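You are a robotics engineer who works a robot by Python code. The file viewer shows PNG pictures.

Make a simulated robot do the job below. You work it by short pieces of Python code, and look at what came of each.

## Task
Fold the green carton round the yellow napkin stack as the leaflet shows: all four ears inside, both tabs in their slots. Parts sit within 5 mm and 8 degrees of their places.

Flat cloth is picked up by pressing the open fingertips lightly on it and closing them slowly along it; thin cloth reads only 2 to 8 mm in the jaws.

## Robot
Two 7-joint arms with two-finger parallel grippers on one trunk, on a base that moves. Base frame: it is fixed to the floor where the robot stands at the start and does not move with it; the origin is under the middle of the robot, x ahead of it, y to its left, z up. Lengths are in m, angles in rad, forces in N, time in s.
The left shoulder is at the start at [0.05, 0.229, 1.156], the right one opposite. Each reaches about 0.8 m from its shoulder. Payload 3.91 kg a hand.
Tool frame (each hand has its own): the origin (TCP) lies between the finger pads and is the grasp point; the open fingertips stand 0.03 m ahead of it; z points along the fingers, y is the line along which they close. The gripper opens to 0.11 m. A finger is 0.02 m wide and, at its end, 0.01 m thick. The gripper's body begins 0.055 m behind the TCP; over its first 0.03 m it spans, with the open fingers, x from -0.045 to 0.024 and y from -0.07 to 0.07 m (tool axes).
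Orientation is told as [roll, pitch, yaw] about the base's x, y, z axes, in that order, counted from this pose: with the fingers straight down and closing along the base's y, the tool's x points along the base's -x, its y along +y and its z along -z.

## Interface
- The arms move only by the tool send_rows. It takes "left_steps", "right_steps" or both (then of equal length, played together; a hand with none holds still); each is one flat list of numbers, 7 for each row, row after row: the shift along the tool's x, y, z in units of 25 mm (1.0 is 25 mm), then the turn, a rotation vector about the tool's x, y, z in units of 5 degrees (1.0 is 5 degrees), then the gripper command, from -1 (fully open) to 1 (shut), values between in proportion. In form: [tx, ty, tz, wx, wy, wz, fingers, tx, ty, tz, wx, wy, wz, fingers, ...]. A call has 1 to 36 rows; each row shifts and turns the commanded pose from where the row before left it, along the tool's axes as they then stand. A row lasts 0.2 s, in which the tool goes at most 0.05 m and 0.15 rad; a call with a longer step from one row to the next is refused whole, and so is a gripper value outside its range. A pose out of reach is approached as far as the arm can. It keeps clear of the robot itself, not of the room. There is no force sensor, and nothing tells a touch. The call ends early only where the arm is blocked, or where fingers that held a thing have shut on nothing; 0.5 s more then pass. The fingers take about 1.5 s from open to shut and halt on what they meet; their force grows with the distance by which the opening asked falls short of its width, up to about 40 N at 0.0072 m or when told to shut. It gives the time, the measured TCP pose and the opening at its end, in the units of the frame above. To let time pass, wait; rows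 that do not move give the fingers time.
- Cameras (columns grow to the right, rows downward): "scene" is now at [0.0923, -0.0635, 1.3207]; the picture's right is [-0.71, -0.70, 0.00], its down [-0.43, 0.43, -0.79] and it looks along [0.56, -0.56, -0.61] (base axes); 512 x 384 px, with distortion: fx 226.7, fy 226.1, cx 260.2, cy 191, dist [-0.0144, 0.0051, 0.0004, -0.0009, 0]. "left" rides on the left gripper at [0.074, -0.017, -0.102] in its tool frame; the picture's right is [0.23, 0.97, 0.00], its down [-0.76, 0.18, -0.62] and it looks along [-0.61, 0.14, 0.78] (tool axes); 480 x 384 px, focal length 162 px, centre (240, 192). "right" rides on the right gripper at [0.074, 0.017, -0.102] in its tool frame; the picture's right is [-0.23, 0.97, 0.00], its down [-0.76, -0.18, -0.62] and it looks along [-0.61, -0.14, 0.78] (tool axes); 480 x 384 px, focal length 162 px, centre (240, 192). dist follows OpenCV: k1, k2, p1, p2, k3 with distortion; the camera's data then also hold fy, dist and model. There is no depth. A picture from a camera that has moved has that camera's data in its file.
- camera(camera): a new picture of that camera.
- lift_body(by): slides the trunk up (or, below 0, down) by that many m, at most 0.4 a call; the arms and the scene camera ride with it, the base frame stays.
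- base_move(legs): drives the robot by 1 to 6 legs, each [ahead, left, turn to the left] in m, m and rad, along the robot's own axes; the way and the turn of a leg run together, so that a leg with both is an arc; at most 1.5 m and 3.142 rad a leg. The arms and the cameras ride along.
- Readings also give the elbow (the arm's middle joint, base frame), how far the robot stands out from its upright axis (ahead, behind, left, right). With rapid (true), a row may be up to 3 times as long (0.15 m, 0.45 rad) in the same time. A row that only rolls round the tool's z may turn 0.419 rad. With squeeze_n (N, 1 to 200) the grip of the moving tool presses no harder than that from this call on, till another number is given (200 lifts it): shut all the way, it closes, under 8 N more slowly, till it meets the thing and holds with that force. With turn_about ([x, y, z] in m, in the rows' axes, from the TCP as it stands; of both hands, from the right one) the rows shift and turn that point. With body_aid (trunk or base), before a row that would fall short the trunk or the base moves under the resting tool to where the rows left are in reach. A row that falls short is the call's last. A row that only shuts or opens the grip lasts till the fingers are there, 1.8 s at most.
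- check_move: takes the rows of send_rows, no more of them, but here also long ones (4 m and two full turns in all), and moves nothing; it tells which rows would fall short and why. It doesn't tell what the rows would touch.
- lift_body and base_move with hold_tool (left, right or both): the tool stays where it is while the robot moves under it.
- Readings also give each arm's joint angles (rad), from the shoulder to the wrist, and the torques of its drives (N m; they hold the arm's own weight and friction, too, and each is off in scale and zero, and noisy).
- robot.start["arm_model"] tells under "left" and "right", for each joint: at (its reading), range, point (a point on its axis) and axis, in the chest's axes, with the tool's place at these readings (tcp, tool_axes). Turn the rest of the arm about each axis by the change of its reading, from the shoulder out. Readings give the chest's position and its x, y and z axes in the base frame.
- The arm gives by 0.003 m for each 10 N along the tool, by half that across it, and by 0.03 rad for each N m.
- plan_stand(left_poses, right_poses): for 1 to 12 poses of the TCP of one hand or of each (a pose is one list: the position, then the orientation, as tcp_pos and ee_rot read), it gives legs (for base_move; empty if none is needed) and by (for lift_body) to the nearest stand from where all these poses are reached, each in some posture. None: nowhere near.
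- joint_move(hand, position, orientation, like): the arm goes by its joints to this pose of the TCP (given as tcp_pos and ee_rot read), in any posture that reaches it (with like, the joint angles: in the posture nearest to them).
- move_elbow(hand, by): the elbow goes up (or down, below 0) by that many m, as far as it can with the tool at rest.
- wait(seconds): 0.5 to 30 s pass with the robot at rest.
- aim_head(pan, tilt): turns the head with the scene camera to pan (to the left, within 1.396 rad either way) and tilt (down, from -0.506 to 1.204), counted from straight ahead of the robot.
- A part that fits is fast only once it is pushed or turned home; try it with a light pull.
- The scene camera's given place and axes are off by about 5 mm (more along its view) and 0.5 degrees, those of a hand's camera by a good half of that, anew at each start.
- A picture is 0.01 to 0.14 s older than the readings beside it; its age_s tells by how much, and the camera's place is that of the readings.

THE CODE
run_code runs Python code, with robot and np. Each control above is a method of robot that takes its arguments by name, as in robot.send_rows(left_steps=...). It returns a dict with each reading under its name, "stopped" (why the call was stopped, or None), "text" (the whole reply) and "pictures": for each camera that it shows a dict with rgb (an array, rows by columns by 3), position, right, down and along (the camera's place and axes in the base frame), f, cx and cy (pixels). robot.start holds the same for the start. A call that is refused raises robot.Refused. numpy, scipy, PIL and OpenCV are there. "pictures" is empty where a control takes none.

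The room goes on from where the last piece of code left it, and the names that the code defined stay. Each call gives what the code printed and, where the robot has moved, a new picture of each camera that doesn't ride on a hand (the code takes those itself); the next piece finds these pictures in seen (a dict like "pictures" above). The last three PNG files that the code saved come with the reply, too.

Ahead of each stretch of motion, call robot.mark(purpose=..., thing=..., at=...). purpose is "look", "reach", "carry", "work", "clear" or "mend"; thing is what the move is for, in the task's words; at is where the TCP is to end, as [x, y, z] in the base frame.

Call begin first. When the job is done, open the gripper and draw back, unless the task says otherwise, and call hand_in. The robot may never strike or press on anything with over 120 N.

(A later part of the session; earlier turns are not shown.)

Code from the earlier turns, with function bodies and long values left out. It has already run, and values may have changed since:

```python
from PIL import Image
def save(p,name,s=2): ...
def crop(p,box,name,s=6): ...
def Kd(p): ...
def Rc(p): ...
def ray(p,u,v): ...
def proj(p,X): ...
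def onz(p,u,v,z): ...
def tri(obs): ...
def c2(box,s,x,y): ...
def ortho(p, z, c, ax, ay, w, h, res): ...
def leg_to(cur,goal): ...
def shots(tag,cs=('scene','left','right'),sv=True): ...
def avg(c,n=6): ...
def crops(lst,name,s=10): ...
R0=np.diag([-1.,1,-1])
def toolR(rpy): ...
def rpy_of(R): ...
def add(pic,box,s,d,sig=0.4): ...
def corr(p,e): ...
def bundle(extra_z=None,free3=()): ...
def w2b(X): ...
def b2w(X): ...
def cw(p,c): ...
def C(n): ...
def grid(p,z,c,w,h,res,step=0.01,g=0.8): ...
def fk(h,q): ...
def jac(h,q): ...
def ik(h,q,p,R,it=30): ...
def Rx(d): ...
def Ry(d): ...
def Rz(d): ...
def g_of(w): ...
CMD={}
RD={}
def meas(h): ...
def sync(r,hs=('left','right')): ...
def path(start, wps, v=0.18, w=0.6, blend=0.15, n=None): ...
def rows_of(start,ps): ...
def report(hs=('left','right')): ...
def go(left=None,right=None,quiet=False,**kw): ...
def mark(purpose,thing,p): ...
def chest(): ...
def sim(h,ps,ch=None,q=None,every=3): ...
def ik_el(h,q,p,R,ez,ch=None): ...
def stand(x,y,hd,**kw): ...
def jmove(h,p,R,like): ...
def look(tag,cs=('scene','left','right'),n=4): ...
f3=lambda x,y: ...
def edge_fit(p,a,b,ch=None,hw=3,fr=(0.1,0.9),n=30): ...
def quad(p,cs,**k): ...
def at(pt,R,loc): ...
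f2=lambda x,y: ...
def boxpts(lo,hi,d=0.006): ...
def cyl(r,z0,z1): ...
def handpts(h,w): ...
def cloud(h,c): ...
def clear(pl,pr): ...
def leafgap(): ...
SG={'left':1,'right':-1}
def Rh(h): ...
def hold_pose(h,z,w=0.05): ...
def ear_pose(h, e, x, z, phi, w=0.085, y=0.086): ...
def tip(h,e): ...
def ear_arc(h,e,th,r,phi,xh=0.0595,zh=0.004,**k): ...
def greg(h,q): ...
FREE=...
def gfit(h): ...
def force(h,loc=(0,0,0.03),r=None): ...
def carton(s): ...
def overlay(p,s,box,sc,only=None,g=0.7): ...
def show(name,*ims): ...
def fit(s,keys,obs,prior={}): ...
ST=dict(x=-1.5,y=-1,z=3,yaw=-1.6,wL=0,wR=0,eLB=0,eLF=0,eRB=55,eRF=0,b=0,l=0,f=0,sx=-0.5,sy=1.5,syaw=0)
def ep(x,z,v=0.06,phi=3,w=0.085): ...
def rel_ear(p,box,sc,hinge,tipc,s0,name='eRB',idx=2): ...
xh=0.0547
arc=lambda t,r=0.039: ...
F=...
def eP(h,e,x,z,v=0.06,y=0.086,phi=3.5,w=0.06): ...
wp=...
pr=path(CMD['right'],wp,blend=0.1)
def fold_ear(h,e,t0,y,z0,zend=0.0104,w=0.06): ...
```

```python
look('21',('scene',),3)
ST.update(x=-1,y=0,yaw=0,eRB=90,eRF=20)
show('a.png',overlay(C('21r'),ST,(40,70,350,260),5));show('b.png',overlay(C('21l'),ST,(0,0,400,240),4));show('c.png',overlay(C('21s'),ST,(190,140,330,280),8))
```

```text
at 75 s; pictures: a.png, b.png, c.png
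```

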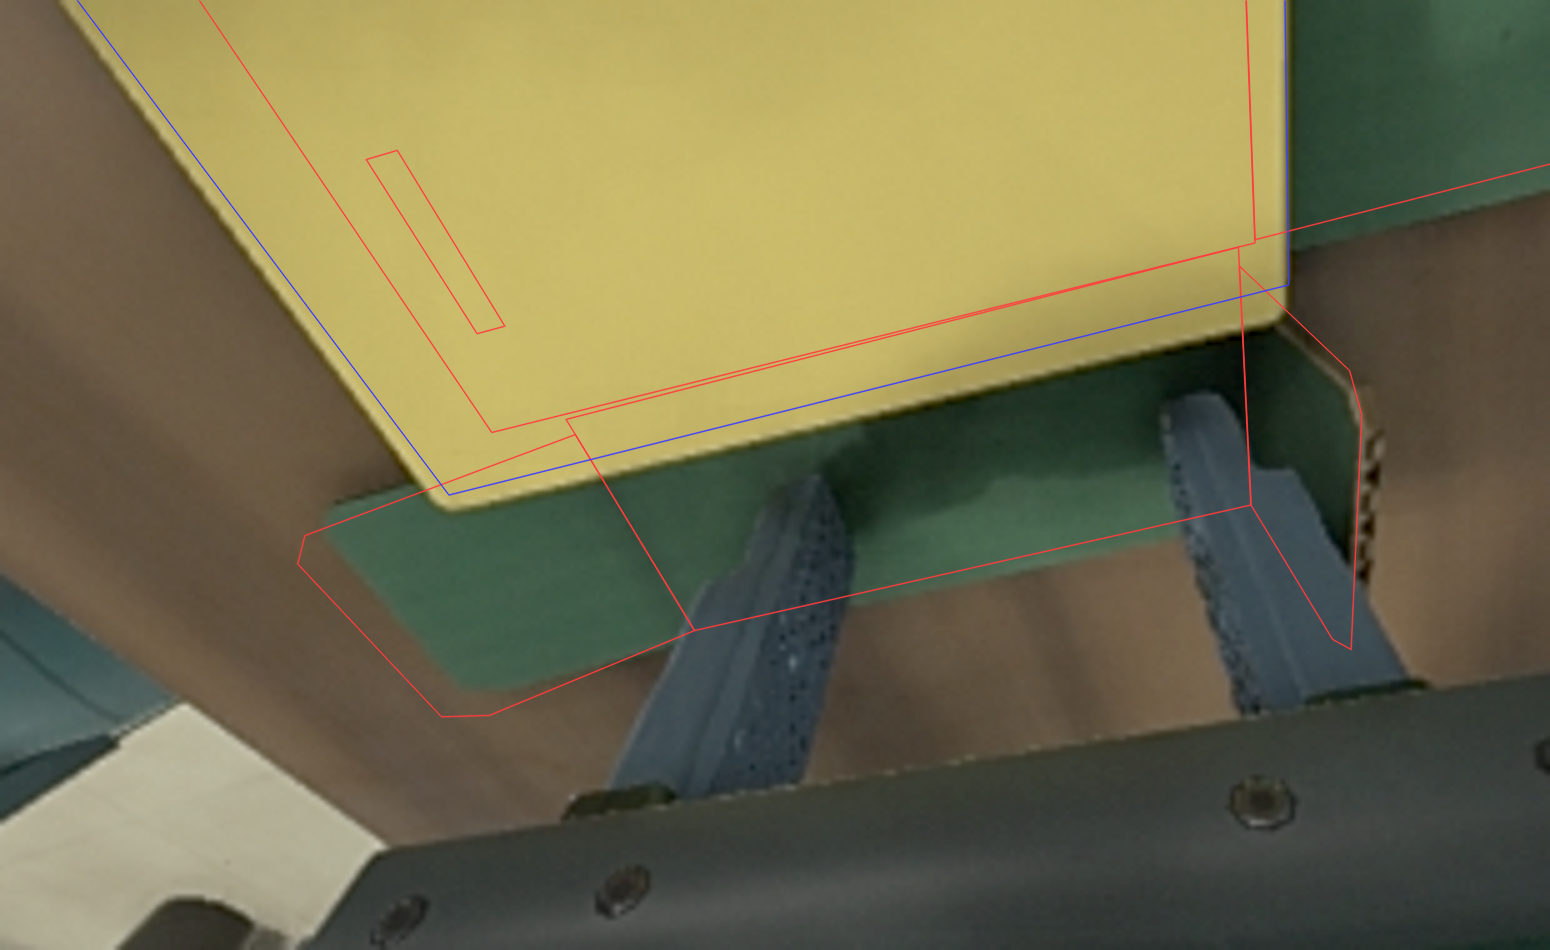

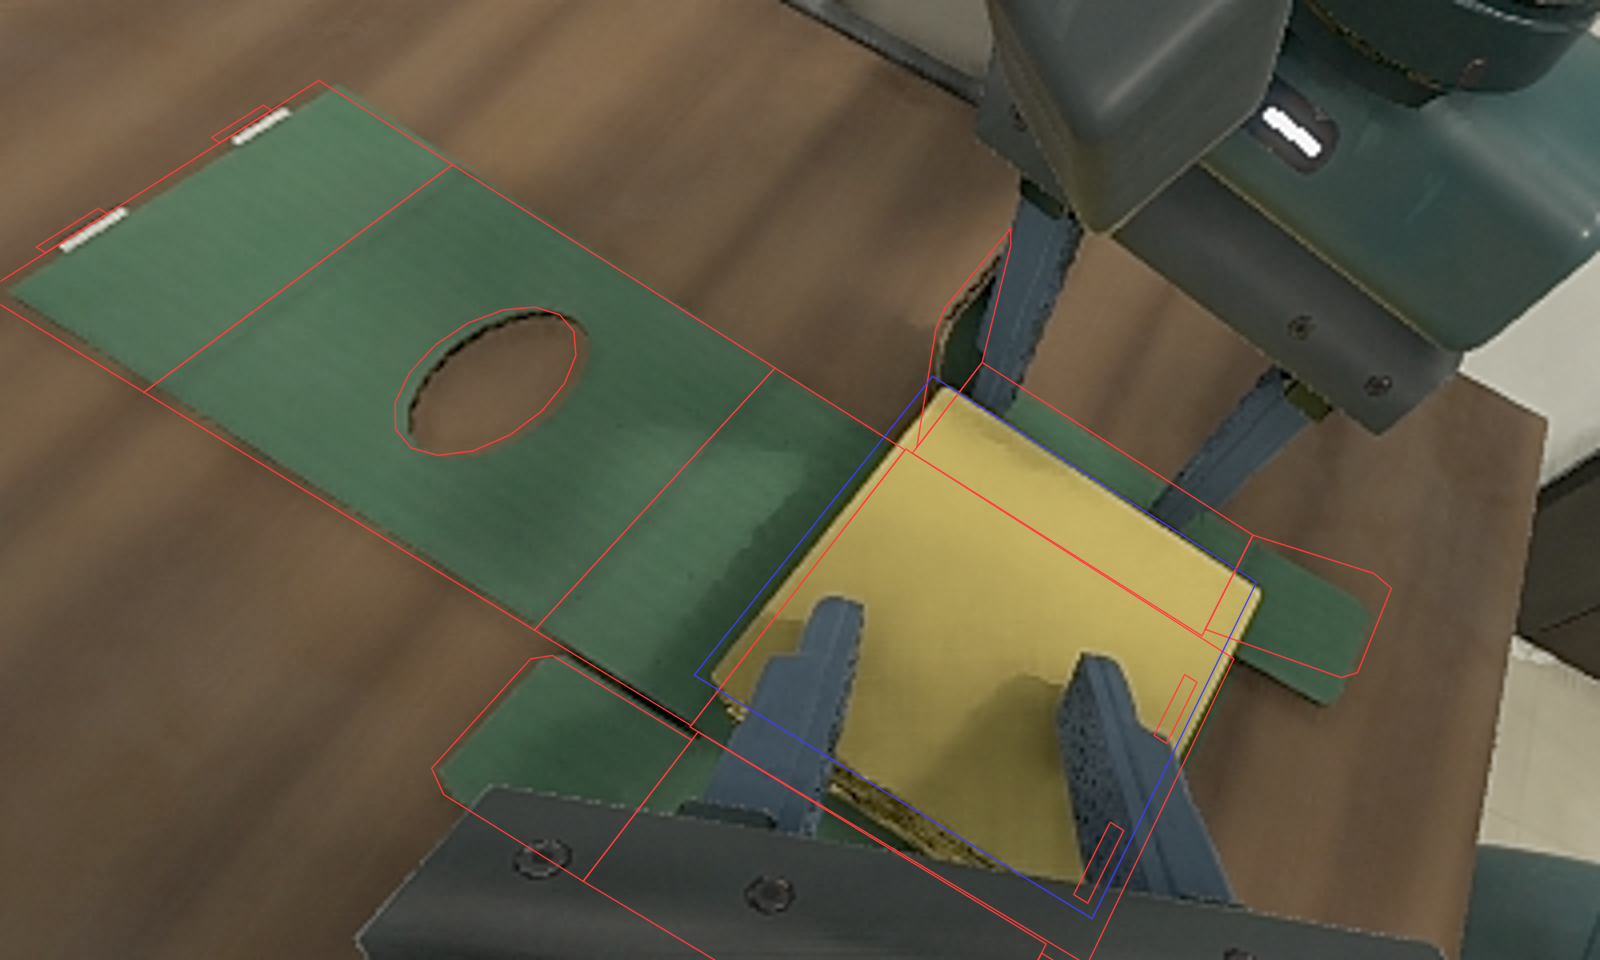

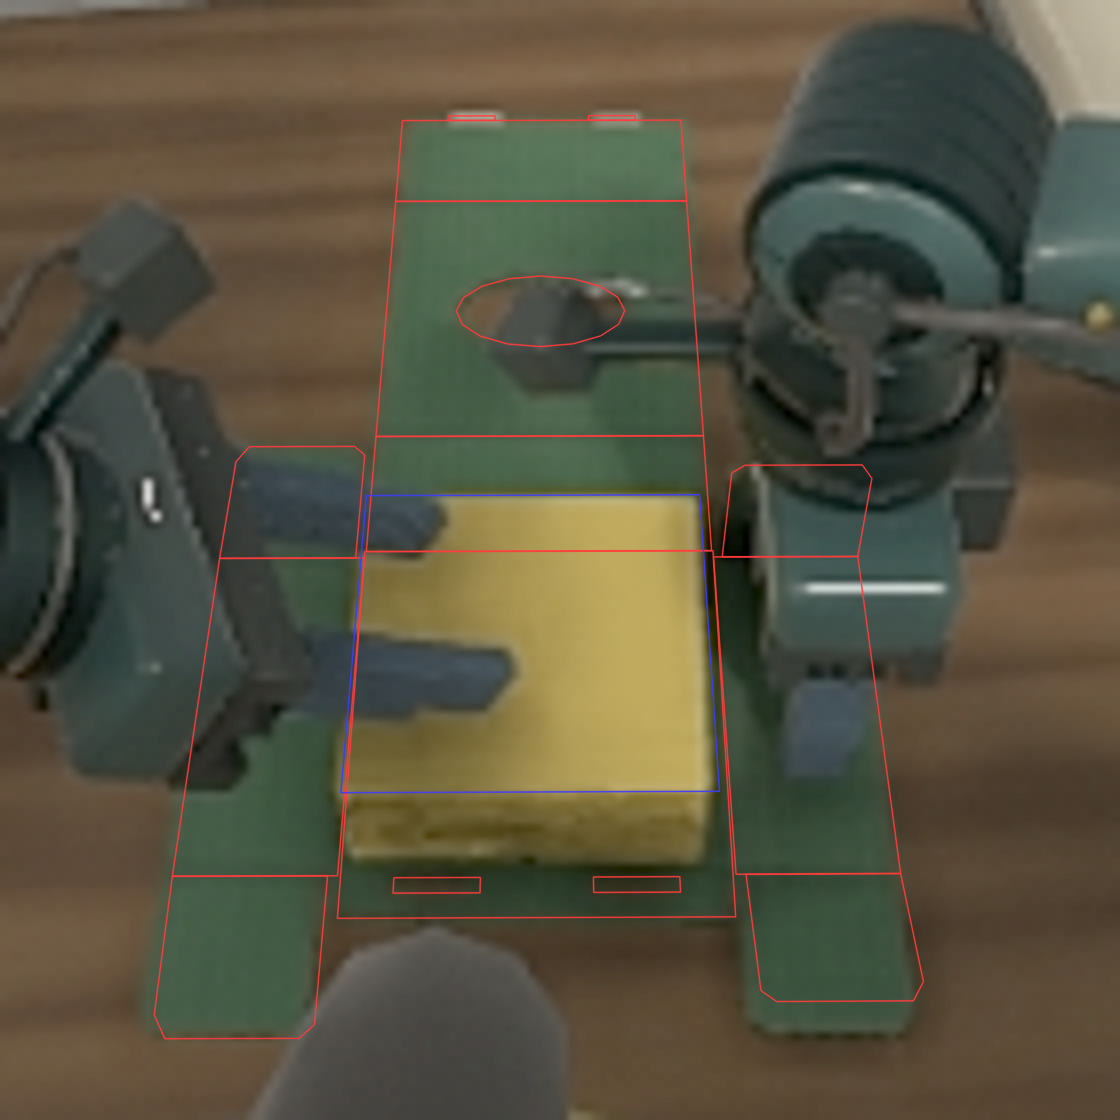

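```python
def fold_ear(h,e,t0,y,z0,zend=0.0104,w=0.06):
    loc=(0,-SG[h]*e*(w/2+0.003),0.03);zh=z0+0.0018
    ps=[ear_pose(h,e,t0+x/1000,z0+z/1000,3.5,w,y=y) for x,z in((1.0,0),(-2.2,0),(-4.0,.2))]
    for t,s in((2,1.8),(8,2.6),(16,3.4),(25,4.1),(35,4.7),(45,5.1),(53,5.3)):
        ps.append(ear_pose(h,e,t0-0.05-s/1000+0.047*np.cos(np.radians(t)),zh+0.047*np.sin(np.radians(t)),3.5,w,y=y))
    go(**{h:ps},quiet=True);F=force(h,loc);tp=tip(h,e);print('lifted?',F,tp)
    if np.linalg.norm(F)<2: print('not engaged');return False
    xh=t0-0.0553
    wp=[eP(h,e,xh+r/1000*np.cos(np.radians(t)),zh+r/1000*np.sin(np.radians(t)),0.055,y,w=w) for t,r in((66,47),(78,47.2),(90,47.3),(102,47.3),(114,47),(126,46),(138,45),(150,44),(160,43))]
    wp+=[eP(h,e,xh-0.042,zend,0.025,y,w=w-0.006)]
    go(**{h:path(CMD[h],wp,blend=0.06)},quiet=True);print('end',force(h,loc),tip(h,e),RD['t']);return True
wp=[eP('right',-1,0.04,0.022,0.12),eP('right',-1,0.11,0.02,0.15),eP('right',-1,0.116,0.01,0.05),eP('right',-1,0.116,0.0022,0.03)]
pr=path(CMD['right'],wp,blend=0.1)
mark("mend","right front ear of the carton",pr[-1][0])
go(right=pr,left=path(CMD['left'],[(*hold_pose('left',0.0325),0.004)],blend=0.1));print(tip('right',-1),force('right',(0,-0.033,0.03)),force('left',(-0.01,0,0.03)))
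look('22',('right',),2);Image.fromarray(grid(C('22r'),0.0035,(-0.09,-0.08),0.1,0.1,0.0002)).save('b.png');show('a.png',overlay(C('22r'),None,(170,90,300,220),7))
```

```text
t 76.3 rows 8
left tcp [-5.5 44.5 73.9] err mm [ 1.  -1.7 15.1] rot err deg [-2.09 -1.02 -0.33] w 0.0495 elbow [-0.177  0.451  0.26 ]
   q [1.091, 0.874, -1.614, 2.03, -2.107, 0.401, 0.08] tau [-0.97, 2.76, -4.29, -1.81, -0.17, 3.97, -0.28]
right tcp [-87.3 -86.8  35.1] err mm [ 0.6 -0.8  1.1] rot err deg [-0.   -0.05 -0.01] w 0.0599 elbow [-0.147 -0.383  0.215]
   q [0.983, 0.579, -1.438, 2.107, -2.152, 1.635, -0.11] tau [8.0, 0.06, 3.41, 1.83, -0.12, -0.16, -0.03]
[-0.1153 -0.0868  0.0033] [ 0.1 -0.8  7.2] [-2.8  1.8 29.1]
at 76 s; pictures: scene, b.png, a.png
```

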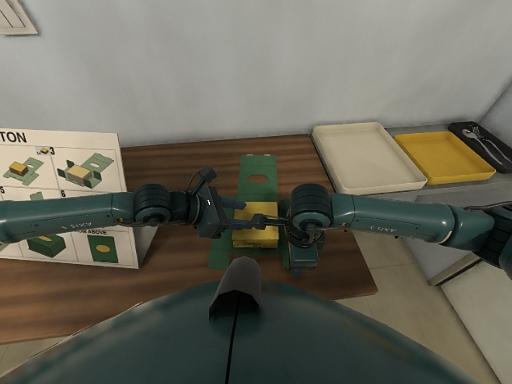

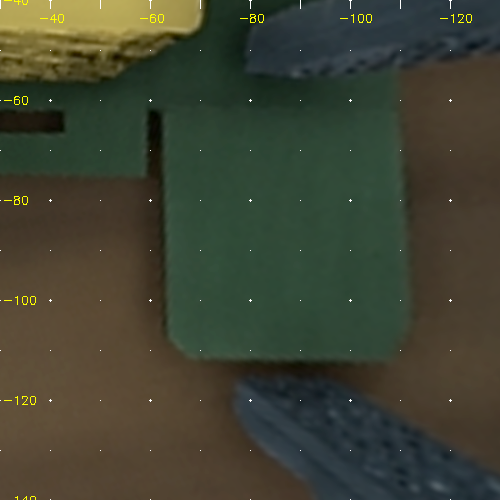

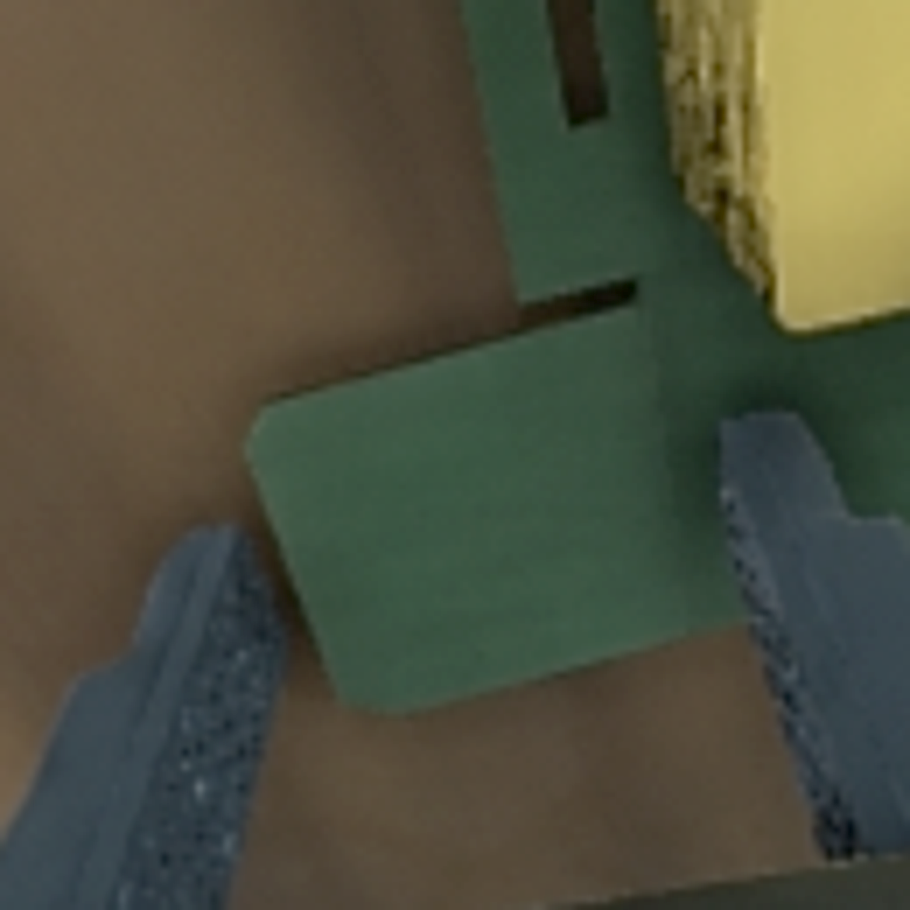

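```python
mark("work","right front ear of the carton",eP('right',-1,0.015,0.01)[0])
fold_ear('right',-1,0.1118,0.086,0.003,zend=0.0108,w=0.056)
look('23',('right','left'),1);show('a.png',overlay(C('23r'),None,(140,70,350,220),5),overlay(C('23l'),None,(170,20,370,220),4))
```

```text
lifted? [-0.9  0.3 -0.1] [-0.0859 -0.0876  0.0411]
not engaged
at 79 s; pictures: scene, a.png
```

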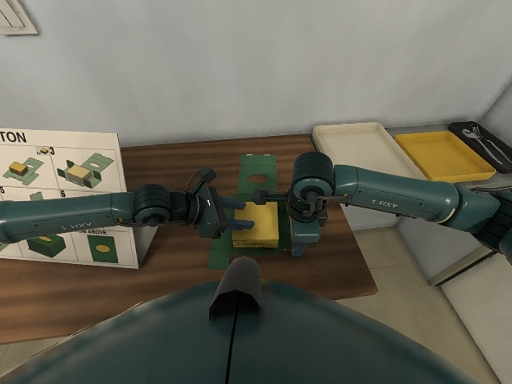

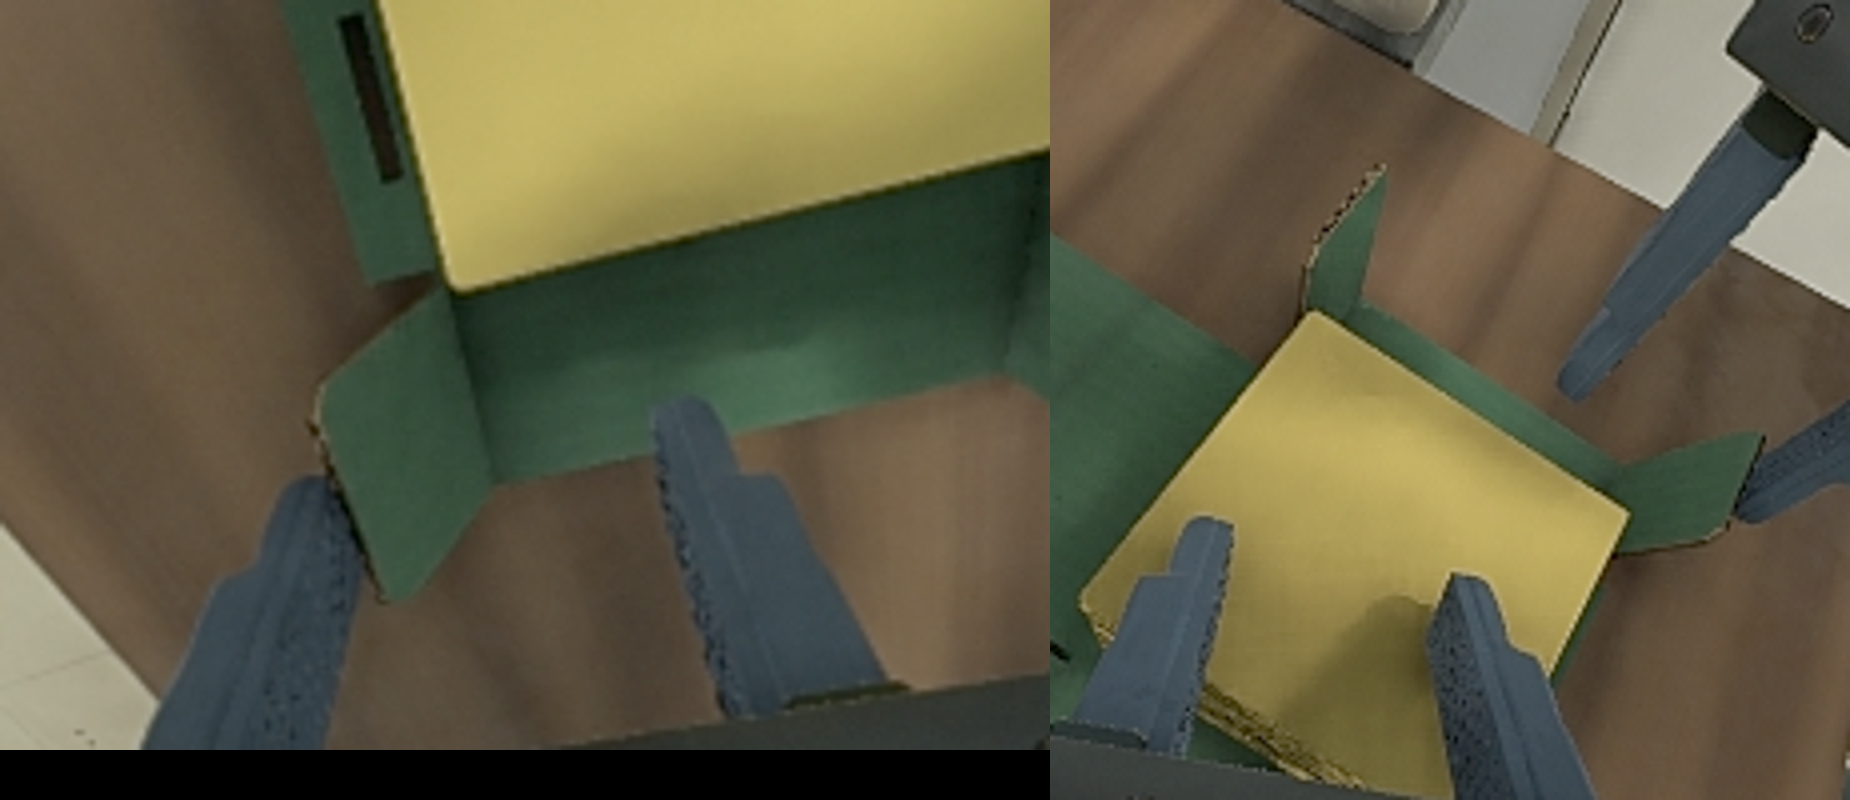

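```python
s=rel_ear(C('23r'),(140,70),5,(497,487),(325,412),dict(ST,eRF=60,z=3.5),name='eRF')
def finish_ear(h,e,xh,y,zh=0.0048,zend=0.0104,w=0.056):
    loc=(0,-SG[h]*e*(w/2+0.003),0.03)
    wp=[eP(h,e,xh+r/1000*np.cos(np.radians(t)),zh+r/1000*np.sin(np.radians(t)),0.06,y,w=w) for t,r in((68,43),(80,42),(92,41),(104,41),(116,41),(128,41),(140,41),(152,41),(161,41))]
    wp+=[eP(h,e,xh-0.0405,zend,0.025,y,w=w)]
    go(**{h:path(CMD[h],wp,blend=0.06)},quiet=True);print('end',force(h,loc),tip(h,e),RD['t'])
finish_ear('right',-1,0.0593-s['x']/1000,0.086)
look('24',('right',),1);show('a.png',overlay(C('24r'),None,(140,70,350,220),5))
```

```text
{'x': -0.8, 'y': 1.5, 'eRF': 66.1} res 1.3
end [-1.1 -0.1  3.8] [-0.0204 -0.0864  0.0106] 80.7
at 81 s; pictures: scene, a.png
```

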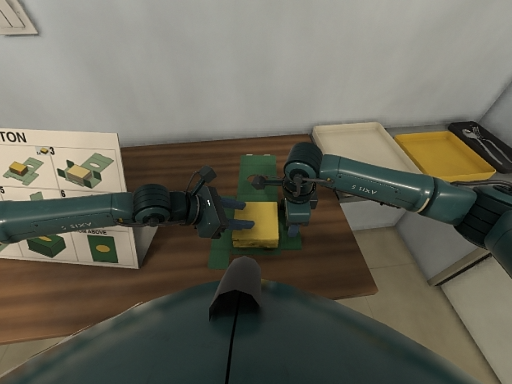

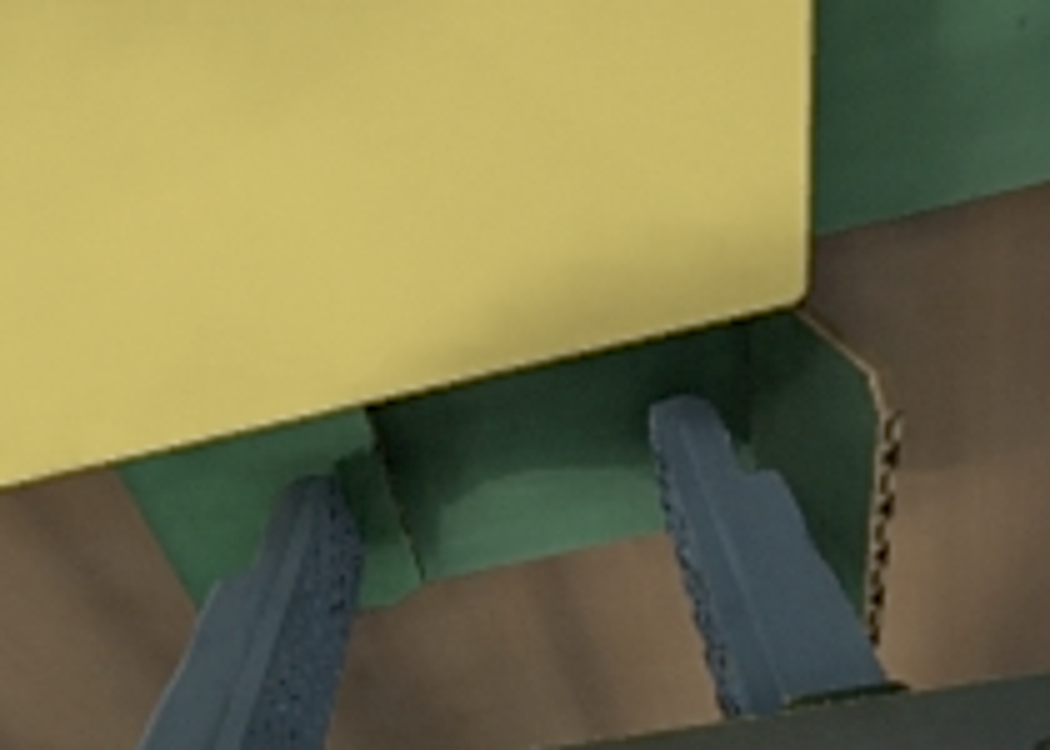

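```python
def hold_pose(h,z,w=0.056,yaw=None,x=0,y=0.03):
    s=SG[h];yaw=({'left':22,'right':5}[h] if yaw is None else yaw);R=Rz(yaw*s)@Rx(-52*s)@Rh(h);return (at((x,y*s,z),R,(-0.01,0,0.03)),R,w)
hr=hold_pose('right',0.065)
pr=path(CMD['right'],[eP('right',-1,0.024,0.028,w=0.056),eP('right',-1,0.034,0.05,w=0.056),eP('right',-1,0.032,0.066,w=0.056),(*hr,0.1)],blend=0.1)
p,R,w=CMD['left']
pl=path(CMD['left'],[(p+[0,0.0,0.02],R,w,0.04),(p+[-0.01,0.012,0.05],R,w,0.06),eP('left',-1,0.116,0.045,0.1,w=0.056)],blend=0.1)
clear(pl,pr)
mark("reach","left front ear of the carton",eP('left',-1,0.116,0.002,w=0.056)[0])
ch=(np.array([-0.375,-0.18,0.3585]),Rz(27))
ql=sim('left',pl,every=30);qr=sim('right',pr,every=30)
for s in np.linspace(0,1,11)[1:]:
    c_=(np.array([-0.42,0,0.3585])*(1-s)+ch[0]*s,Rz(27*s));ql,_=ik('left',ql,c_[1].T@(pl[-1][0]-c_[0]),c_[1].T@pl[-1][1]);qr,_=ik('right',qr,c_[1].T@(pr[-1][0]-c_[0]),c_[1].T@pr[-1][1])
print(ql,qr)
def pin_R(b): return Ry(-b)@Rz(180)@R0
print(pin_R(70))
sim('left',path(pl[-1],[eP('left',1,0.116,0.002,0.2),(at((-0.045,0,0.047),pin_R(70),(-0.01,0,0.03)),pin_R(70),0.04)]),ch,ql,5);
sim('right',path(pr[-1],[(np.array((0.178,-0.045,0.033)),Rz(180)@R0,0.05),(np.array((0.25,-0.065,0.045)),Rx(60)@Rh('right'),0.1),(np.array((0.01,-0.06,0.08)),Rx(50)@Rh('right'),0.1)]),ch,qr,5);
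```

```text
hand-hand mm [37 36 35 36 39 44 49 51 48 45 45 51 59 65 60 58] left-leaflet 0.042 lowest 0.0339 0.0118
every row is in reach
0 [-0.007  0.046  0.06 ] q [ 1.08  0.86 -1.62  2.01 -2.12  0.43  0.09] e 0.0000 elb [-0.177  0.451  0.256] wr [-0.063  0.185  0.177]
15 [-0.09   0.086  0.077] q [ 1.47  0.57 -1.81  2.18 -1.87  1.39  0.08] e 0.0000 elb [-0.1    0.381  0.327] wr [-0.102  0.086  0.266]
0 [ 0.006 -0.086  0.044] q [ 1.08  0.5  -1.37  1.79 -2.05  1.59 -0.35] e 0.0000 elb [-0.125 -0.362  0.23 ] wr [-0.006 -0.086  0.234]
14 [-0.002 -0.047  0.091] q [ 0.72  0.74 -1.    1.89 -1.61  0.93 -0.72] e 0.0000 elb [-0.208 -0.426  0.186] wr [-0.015 -0.197  0.208]
[ 1.5177  0.6421 -1.8302  2.0631 -1.802   1.302  -0.5813] [ 0.4991  0.7931 -0.9418  2.2183 -2.3731  0.8628  0.1365]
[[ 0.342  -0.      0.9397]
 [-0.     -1.      0.    ]
 [ 0.9397 -0.     -0.342 ]]
0 [-0.086  0.086  0.076] q [ 1.52  0.63 -1.83  2.05 -1.8   1.3  -0.59] e 0.0000 elb [-0.278  0.315  0.339] wr [-0.098  0.086  0.265]
5 [0.072 0.085 0.037] q [ 1.42  0.18 -1.77  1.16 -1.59  1.33 -1.03] e 0.0000 elb [-0.179  0.217  0.308] wr [0.08  0.087 0.227]
10 [0.041 0.06  0.044] q [ 1.36  0.47 -1.73  1.63 -1.8   0.97 -0.42] e 0.0000 elb [-0.242  0.282  0.296] wr [-0.012  0.103  0.221]
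15 [-0.007  0.034  0.054] q [ 1.08  0.69 -1.62  2.06 -2.6   0.82  0.47] e 0.0000 elb [-0.32  0.31  0.24] wr [-0.13   0.083  0.19 ]
17 [-0.027  0.024  0.058] q [ 0.7   0.71 -1.34  2.17 -2.86  0.91  0.59] e 0.0233 elb [-0.373  0.287  0.172] wr [-0.173  0.064  0.173]
18 [-0.036  0.018  0.06 ] q [ 0.24  0.56 -0.92  2.21 -2.86  0.95  0.32] e 0.0548 elb [-0.434  0.217  0.099] wr [-0.192  0.052  0.166]
19 [-0.046  0.013  0.062] q [-0.24  0.09 -0.47  2.24 -2.86  0.94 -0.32] e 0.0482 elb [-0.493  0.037  0.054] wr [-0.211  0.039  0.156]
20 [-0.055  0.008  0.064] q [-0.49 -0.32 -0.29  2.25 -2.86  0.87 -0.81] e 0.0126 elb [-0.496 -0.099  0.091] wr [-0.226  0.024  0.145]
23 [-0.07  -0.     0.067] q [-0.64 -0.37 -0.32  2.26 -2.84  0.65 -0.84] e 0.0000 elb [-0.52  -0.128  0.116] wr [-0.248 -0.     0.132]
0 [-0.    -0.047  0.091] q [ 0.5   0.79 -0.94  2.22 -2.38  0.87  0.15] e 0.0000 elb [-0.025 -0.493  0.163] wr [-0.014 -0.196  0.209]
5 [ 0.054 -0.047  0.073] q [ 0.57  0.63 -0.87  2.08 -2.45  1.24  0.53] e 0.0000 elb [-0.015 -0.446  0.147] wr [ 0.016 -0.156  0.224]
10 [ 0.116 -0.046  0.053] q [ 0.71  0.44 -0.83  1.74 -2.43  1.58  0.85] e 0.0000 elb [ 0.004 -0.377  0.15 ] wr [ 0.081 -0.098  0.232]
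15 [ 0.176 -0.045  0.034] q [ 0.89  0.25 -0.79  1.23 -2.41  1.74  1.03] e 0.0000 elb [ 0.02  -0.307  0.178] wr [ 0.171 -0.051  0.224]
20 [ 0.201 -0.051  0.037] q [ 0.79  0.42 -0.77  1.43 -2.37  1.41  0.63] e 0.0000 elb [ 0.017 -0.366  0.165] wr [ 0.165 -0.11   0.214]
25 [ 0.224 -0.058  0.041] q [ 0.69  0.56 -0.71  1.44 -2.1   1.01 -0.02] e 0.0000 elb [ 0.006 -0.416  0.16 ] wr [ 0.186 -0.176  0.184]
30 [ 0.244 -0.064  0.045] q [ 0.67  0.54 -0.59  1.18 -1.54  0.96 -1.06] e 0.0000 elb [ 0.003 -0.413  0.156] wr [ 0.238 -0.225  0.146]
35 [ 0.095 -0.062  0.068] q [ 0.45  0.74 -0.69  1.86 -1.88  0.86 -0.52] e 0.0000 elb [-0.032 -0.485  0.15 ] wr [ 0.095 -0.215  0.18 ]
39 [ 0.01 -0.06  0.08] q [ 0.37  0.74 -0.74  2.16 -2.19  0.95 -0.18] e 0.0000 elb [-0.048 -0.494  0.142] wr [ 0.01  -0.206  0.202]
at 81 s; pictures: scene
```

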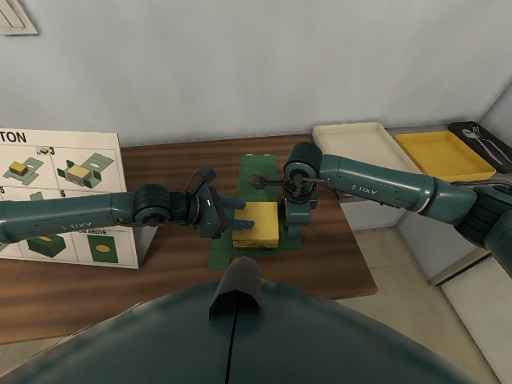

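```python
for xyh in((-0.375,-0.18,27),(-0.40,-0.2,30),(-0.38,-0.25,35),(-0.42,0,0)):
  ch=(np.array([*xyh[:2],0.3585]),Rz(xyh[2]));print(xyh)
  for b in(50,60,70):
    for ez in(0.24,0.34):
        q,e,J=ik_el('left',[1.2,0.7,-1.7,2.1,-2.7,1.0,0.6],at((-0.05,0,0.047),pin_R(b),(-0.01,0,0.03)),pin_R(b),ez,ch);print(' ',b,ez,q.round(2),round(e,4),J[3].round(2))
```

```text
(-0.375, -0.18, 27)
  50 0.24 [ 1.72  0.19 -2.34  2.31 -2.86  1.29  2.15] 0.0171 [-0.18  0.23  0.39]
  50 0.34 [ 1.86  0.02 -2.47  2.32 -2.86  1.25  2.4 ] 0.0138 [-0.16  0.18  0.43]
  60 0.24 [-0.61 -0.4  -0.26  2.31 -2.86  0.86 -0.83] 0.03 [-0.51 -0.13  0.12]
  60 0.34 [ 1.89 -0.25 -2.57  2.32 -2.86  1.47  2.69] 0.0336 [-0.14  0.1   0.44]
  70 0.24 [-0.67 -0.4  -0.3   2.27 -2.79  0.66 -0.92] 0.0009 [-0.52 -0.14  0.13]
  70 0.34 [-0.68 -0.4  -0.31  2.27 -2.79  0.66 -0.92] 0.0016 [-0.52 -0.14  0.13]
(-0.4, -0.2, 30)
  50 0.24 [ 1.46  0.44 -2.04  2.21 -2.86  1.19  1.68] 0.0172 [-0.28  0.27  0.32]
  50 0.34 [ 1.65  0.31 -2.23  2.21 -2.86  1.15  1.92] 0.0155 [-0.25  0.24  0.37]
  60 0.24 [-0.45 -0.4  -0.23  2.22 -2.86  0.94 -0.8 ] 0.0305 [-0.5  -0.14  0.09]
  60 0.34 [-0.45 -0.4  -0.23  2.22 -2.86  0.94 -0.8 ] 0.0305 [-0.5  -0.14  0.09]
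  70 0.24 [-0.52 -0.4  -0.28  2.19 -2.82  0.73 -0.87] 0.0008 [-0.51 -0.15  0.1 ]
  70 0.34 [-0.52 -0.4  -0.28  2.19 -2.82  0.73 -0.87] 0.0013 [-0.52 -0.15  0.1 ]
(-0.38, -0.25, 35)
  50 0.24 [ 0.95  0.68 -1.51  2.21 -2.86  1.09  1.07] 0.0128 [-0.4   0.23  0.21]
  50 0.34 [ 1.23  0.65 -1.79  2.21 -2.86  1.05  1.31] 0.0149 [-0.37  0.25  0.27]
  60 0.24 [-0.35 -0.4  -0.17  2.22 -2.86  1.09 -0.81] 0.0093 [-0.46 -0.18  0.08]
  60 0.34 [-0.35 -0.4  -0.17  2.22 -2.86  1.09 -0.81] 0.0093 [-0.46 -0.18  0.09]
  70 0.24 [-0.43 -0.4  -0.15  2.19 -2.65  0.9  -0.99] 0.0007 [-0.48 -0.19  0.09]
  70 0.34 [-0.43 -0.4  -0.15  2.19 -2.65  0.9  -0.99] 0.0011 [-0.48 -0.19  0.09]
(-0.42, 0, 0)
  50 0.24 [ 1.23  0.18 -1.93  2.16 -2.86  1.86  2.02] 0.0001 [-0.08  0.27  0.25]
  50 0.34 [ 1.55  0.01 -2.17  2.16 -2.6   1.71  2.37] 0.0 [-0.06  0.22  0.34]
  60 0.24 [ 1.38  0.01 -2.18  2.14 -2.86  1.92  2.31] 0.0006 [-0.07  0.22  0.29]
  60 0.34 [ 1.55 -0.13 -2.31  2.14 -2.68  1.83  2.53] 0.0 [-0.06  0.18  0.34]
  70 0.24 [ 1.44 -0.16 -2.38  2.08 -2.84  2.01  2.53] 0.0019 [-0.07  0.16  0.31]
  70 0.34 [ 1.56 -0.3  -2.46  2.08 -2.67  1.95  2.72] 0.0 [-0.08  0.13  0.34]
at 81 s; pictures: none, as the robot has not moved
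```

```python
go(left=pl,right=pr);leafgap()
for h in FREE: FREE[h].append(dict(RD))
stand(-0.385,-0.18,27,hold_tool='both');report();leafgap()
for h in FREE: FREE[h].append(dict(RD))
look('25');ST.update(x=0,y=0,yaw=0,eRF=90,z=3)
show('a.png',overlay(C('25s'),ST,(130,100,400,310),5));show('b.png',overlay(C('25r'),ST,(40,0,480,260),3));show('c.png',overlay(C('25l'),ST,(0,0,440,260),3))
```

```text
t 84.8 rows 16
left tcp [-90.1  86.4  77.4] err mm [-0.2  0.4  0.7] rot err deg [ 0.11 -0.17  0.19] w 0.0552 elbow [-0.099  0.378  0.326]
   q [1.477, 0.572, -1.812, 2.182, -1.873, 1.388, 0.094] tau [9.73, -0.54, 5.56, 2.86, -0.05, -0.04, -0.09]
right tcp [ -1.1 -48.3  90.3] err mm [ 0.5 -0.9 -1. ] rot err deg [-0.14  0.05 -0.  ] w 0.056 elbow [-0.208 -0.427  0.19 ]
   q [0.723, 0.745, -0.998, 1.892, -1.609, 0.929, -0.712] tau [10.02, 2.37, 5.36, 4.39, 0.26, -0.44, 0.09]
left arm axis to leaflet 0.142
stand [-0.3837 -0.1789] 26.99143634726739 None 89.1
left tcp [-87.8  85.3  75.4] err mm [0. 0. 0.] rot err deg [0. 0. 0.] w 0.0552 elbow [-0.283  0.313  0.341]
   q [1.529, 0.627, -1.84, 2.026, -1.785, 1.288, -0.599] tau [11.29, -1.13, 6.05, 2.51, 0.1, -0.09, -0.04]
right tcp [ -0.9 -49.   89.3] err mm [0. 0. 0.] rot err deg [0. 0. 0.] w 0.056 elbow [-0.033 -0.494  0.165]
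   q [0.513, 0.787, -0.934, 2.185, -2.332, 0.857, 0.099] tau [8.17, 1.96, 4.53, 4.88, 0.0, -0.58, -0.05]
left arm axis to leaflet 0.205
at 89 s; pictures: scene, a.png, b.png, c.png
```

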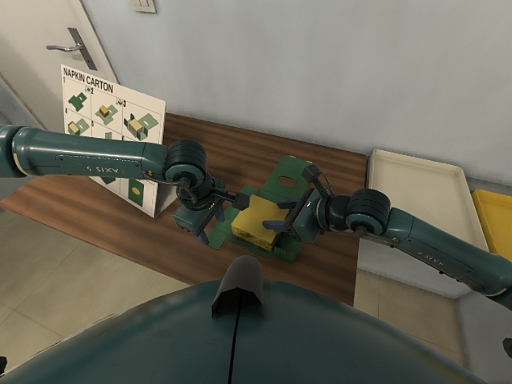

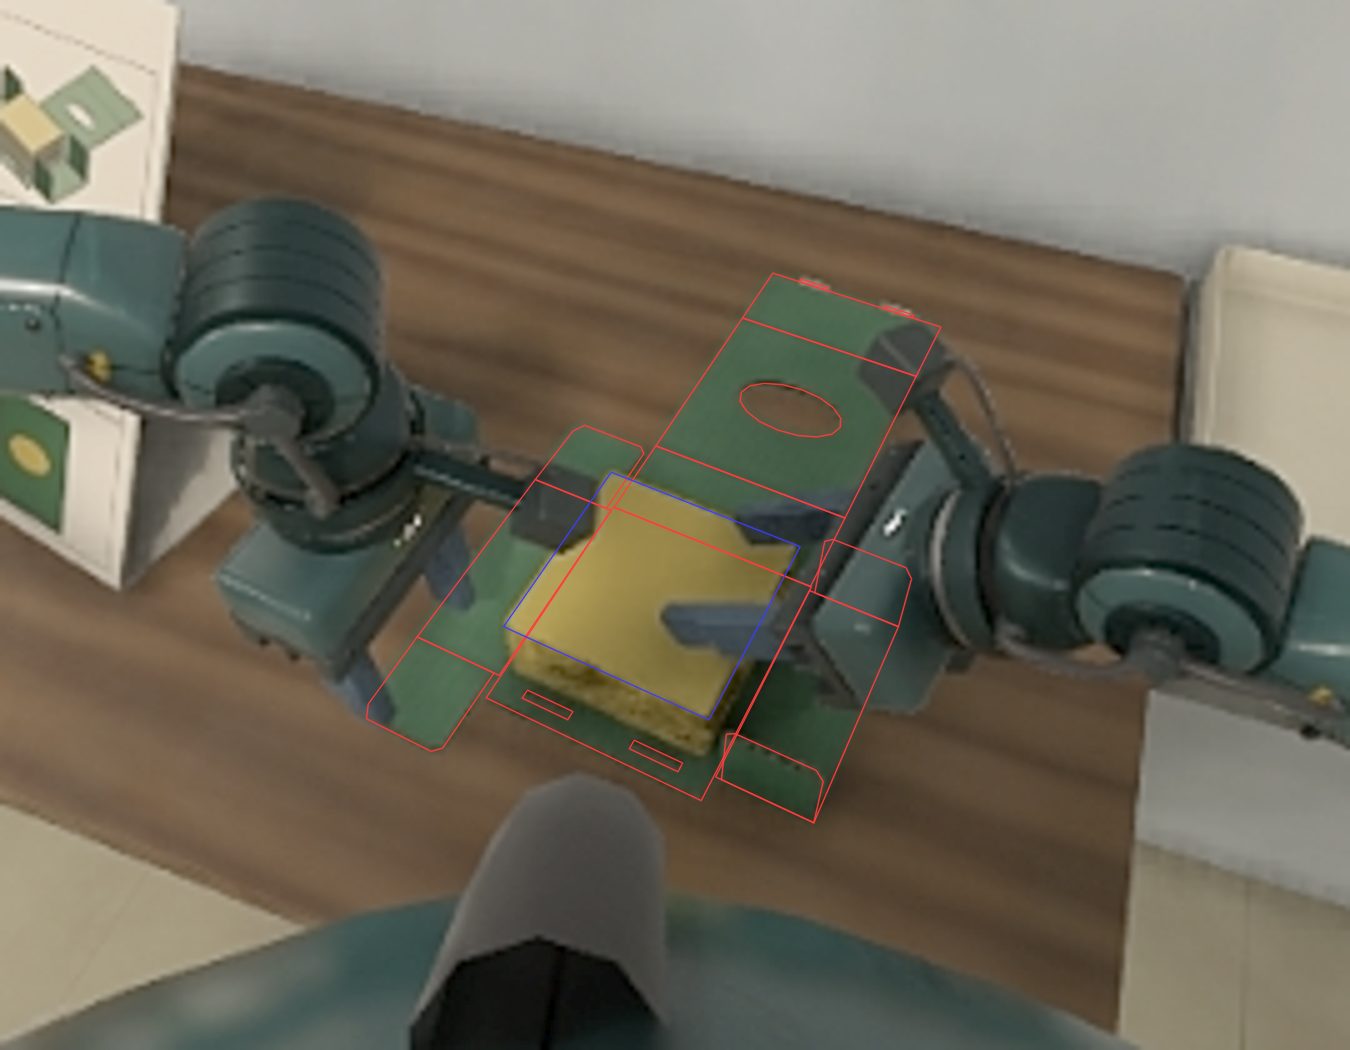

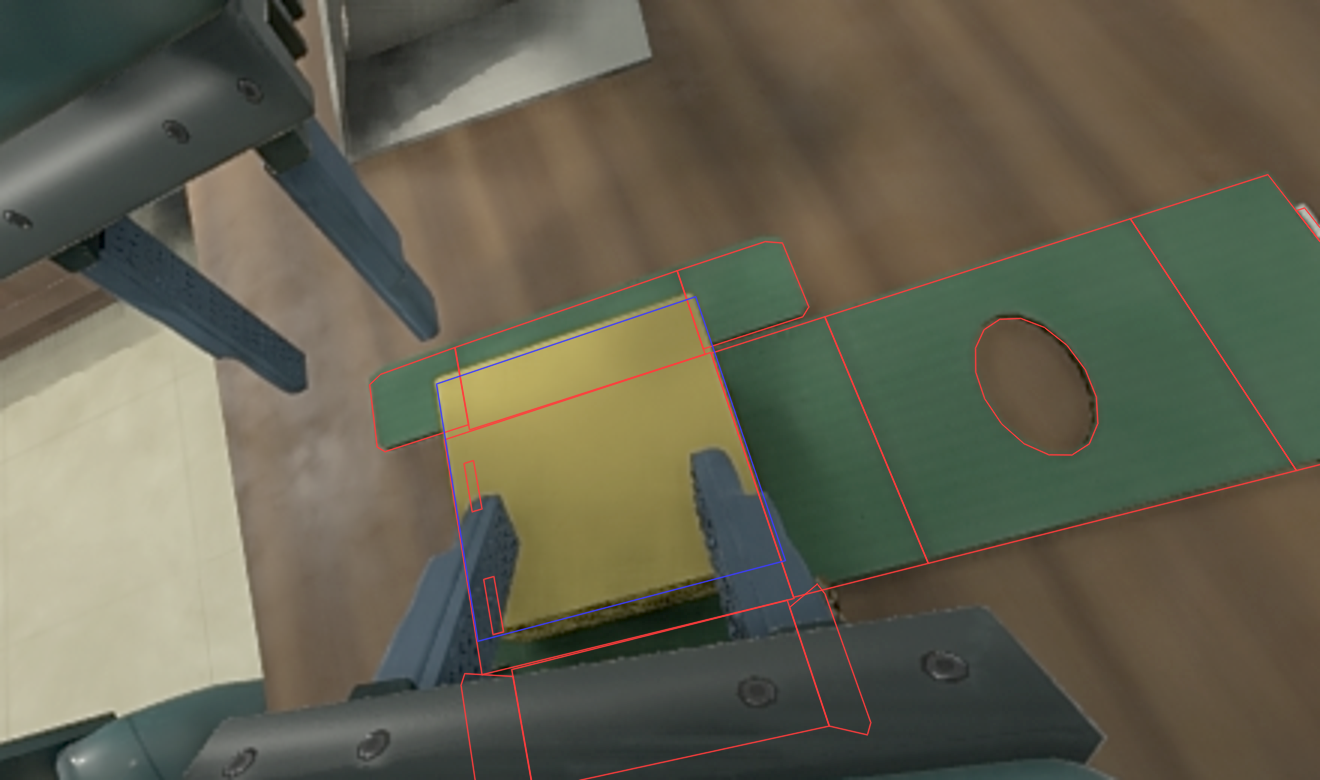

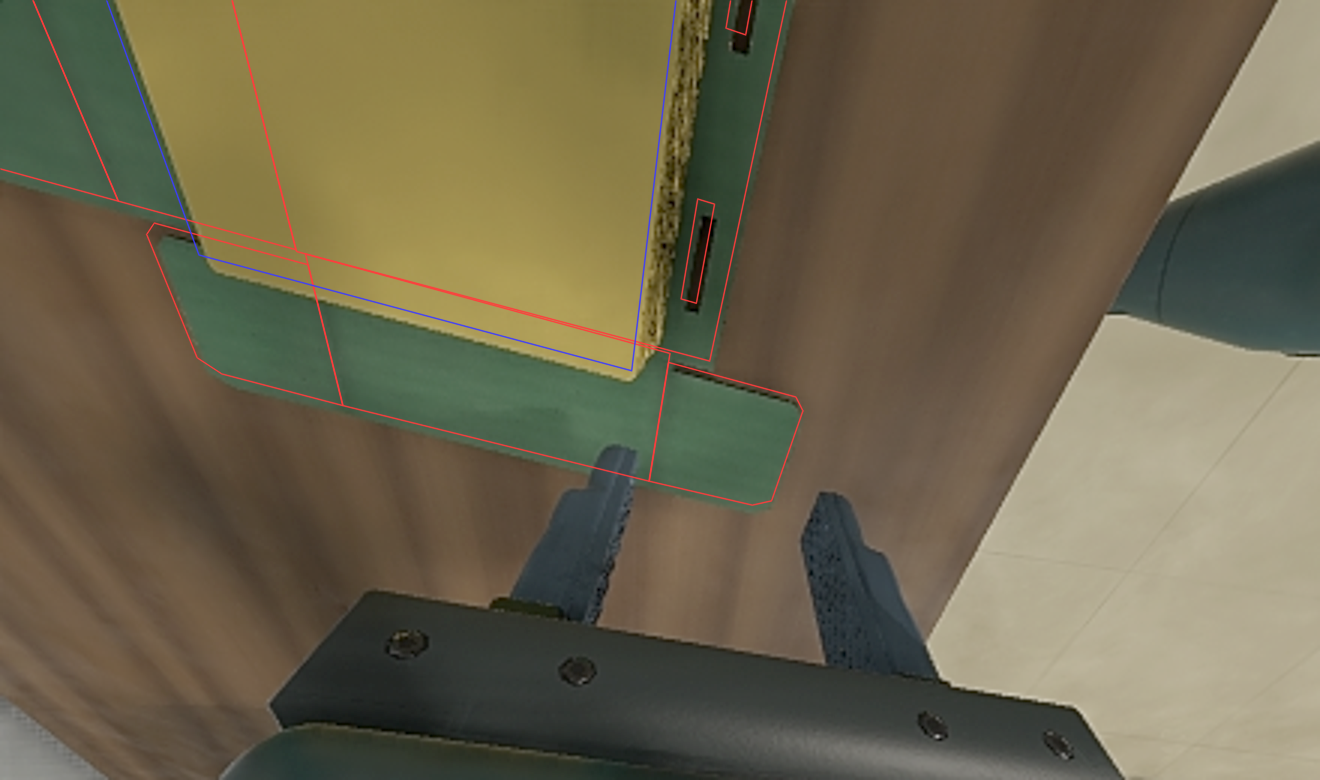

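```python
pr=path(CMD['right'],[(*hold_pose('right',0.048),0.04),(*hold_pose('right',0.034),0.02)],blend=0.1)
pl=path(CMD['left'],[eP('left',-1,0.115,0.012,0.06,y=0.0875,w=0.056),eP('left',-1,0.115,0.0015,0.02,y=0.0875,w=0.056)],blend=0.1)
clear(pl,pr);go(left=pl,right=pr)
print(tip('left',-1),force('left',(0,0.031,0.03)),force('right',(-0.01,0,0.03)))
look('26',('left','right'),2);Image.fromarray(grid(C('26l'),0.002,(-0.09,0.08),0.1,0.1,0.0002)).save('b.png');show('a.png',overlay(C('26r'),None,(100,60,360,240),5))
```

```text
hand-hand mm [58 57 55 53 53 53 53 53] left-leaflet 0.132 lowest 0.0009 0.034
every row is in reach
t 91.5 rows 8
left tcp [-90.5  87.8  35.2] err mm [-1.7  0.3  2. ] rot err deg [-0.06 -0.05  0.13] w 0.0552 elbow [-0.281  0.307  0.32 ]
   q [1.447, 0.611, -1.885, 1.97, -1.876, 1.227, -0.604] tau [10.89, -1.09, 5.71, 2.56, 0.07, -0.08, -0.11]
right tcp [ -2.7 -45.7  74.6] err mm [-1.2  1.8 14.3] rot err deg [ 1.96 -0.27  0.16] w 0.056 elbow [-0.042 -0.494  0.155]
   q [0.466, 0.777, -0.944, 2.145, -2.361, 0.771, 0.065] tau [-0.6, 6.69, -2.5, -3.28, -0.01, 2.26, -0.12]
[-0.1162  0.0877  0.0035] [0.2 0.  0.6] [-2.  -8.  24.4]
at 92 s; pictures: scene, b.png, a.png
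```

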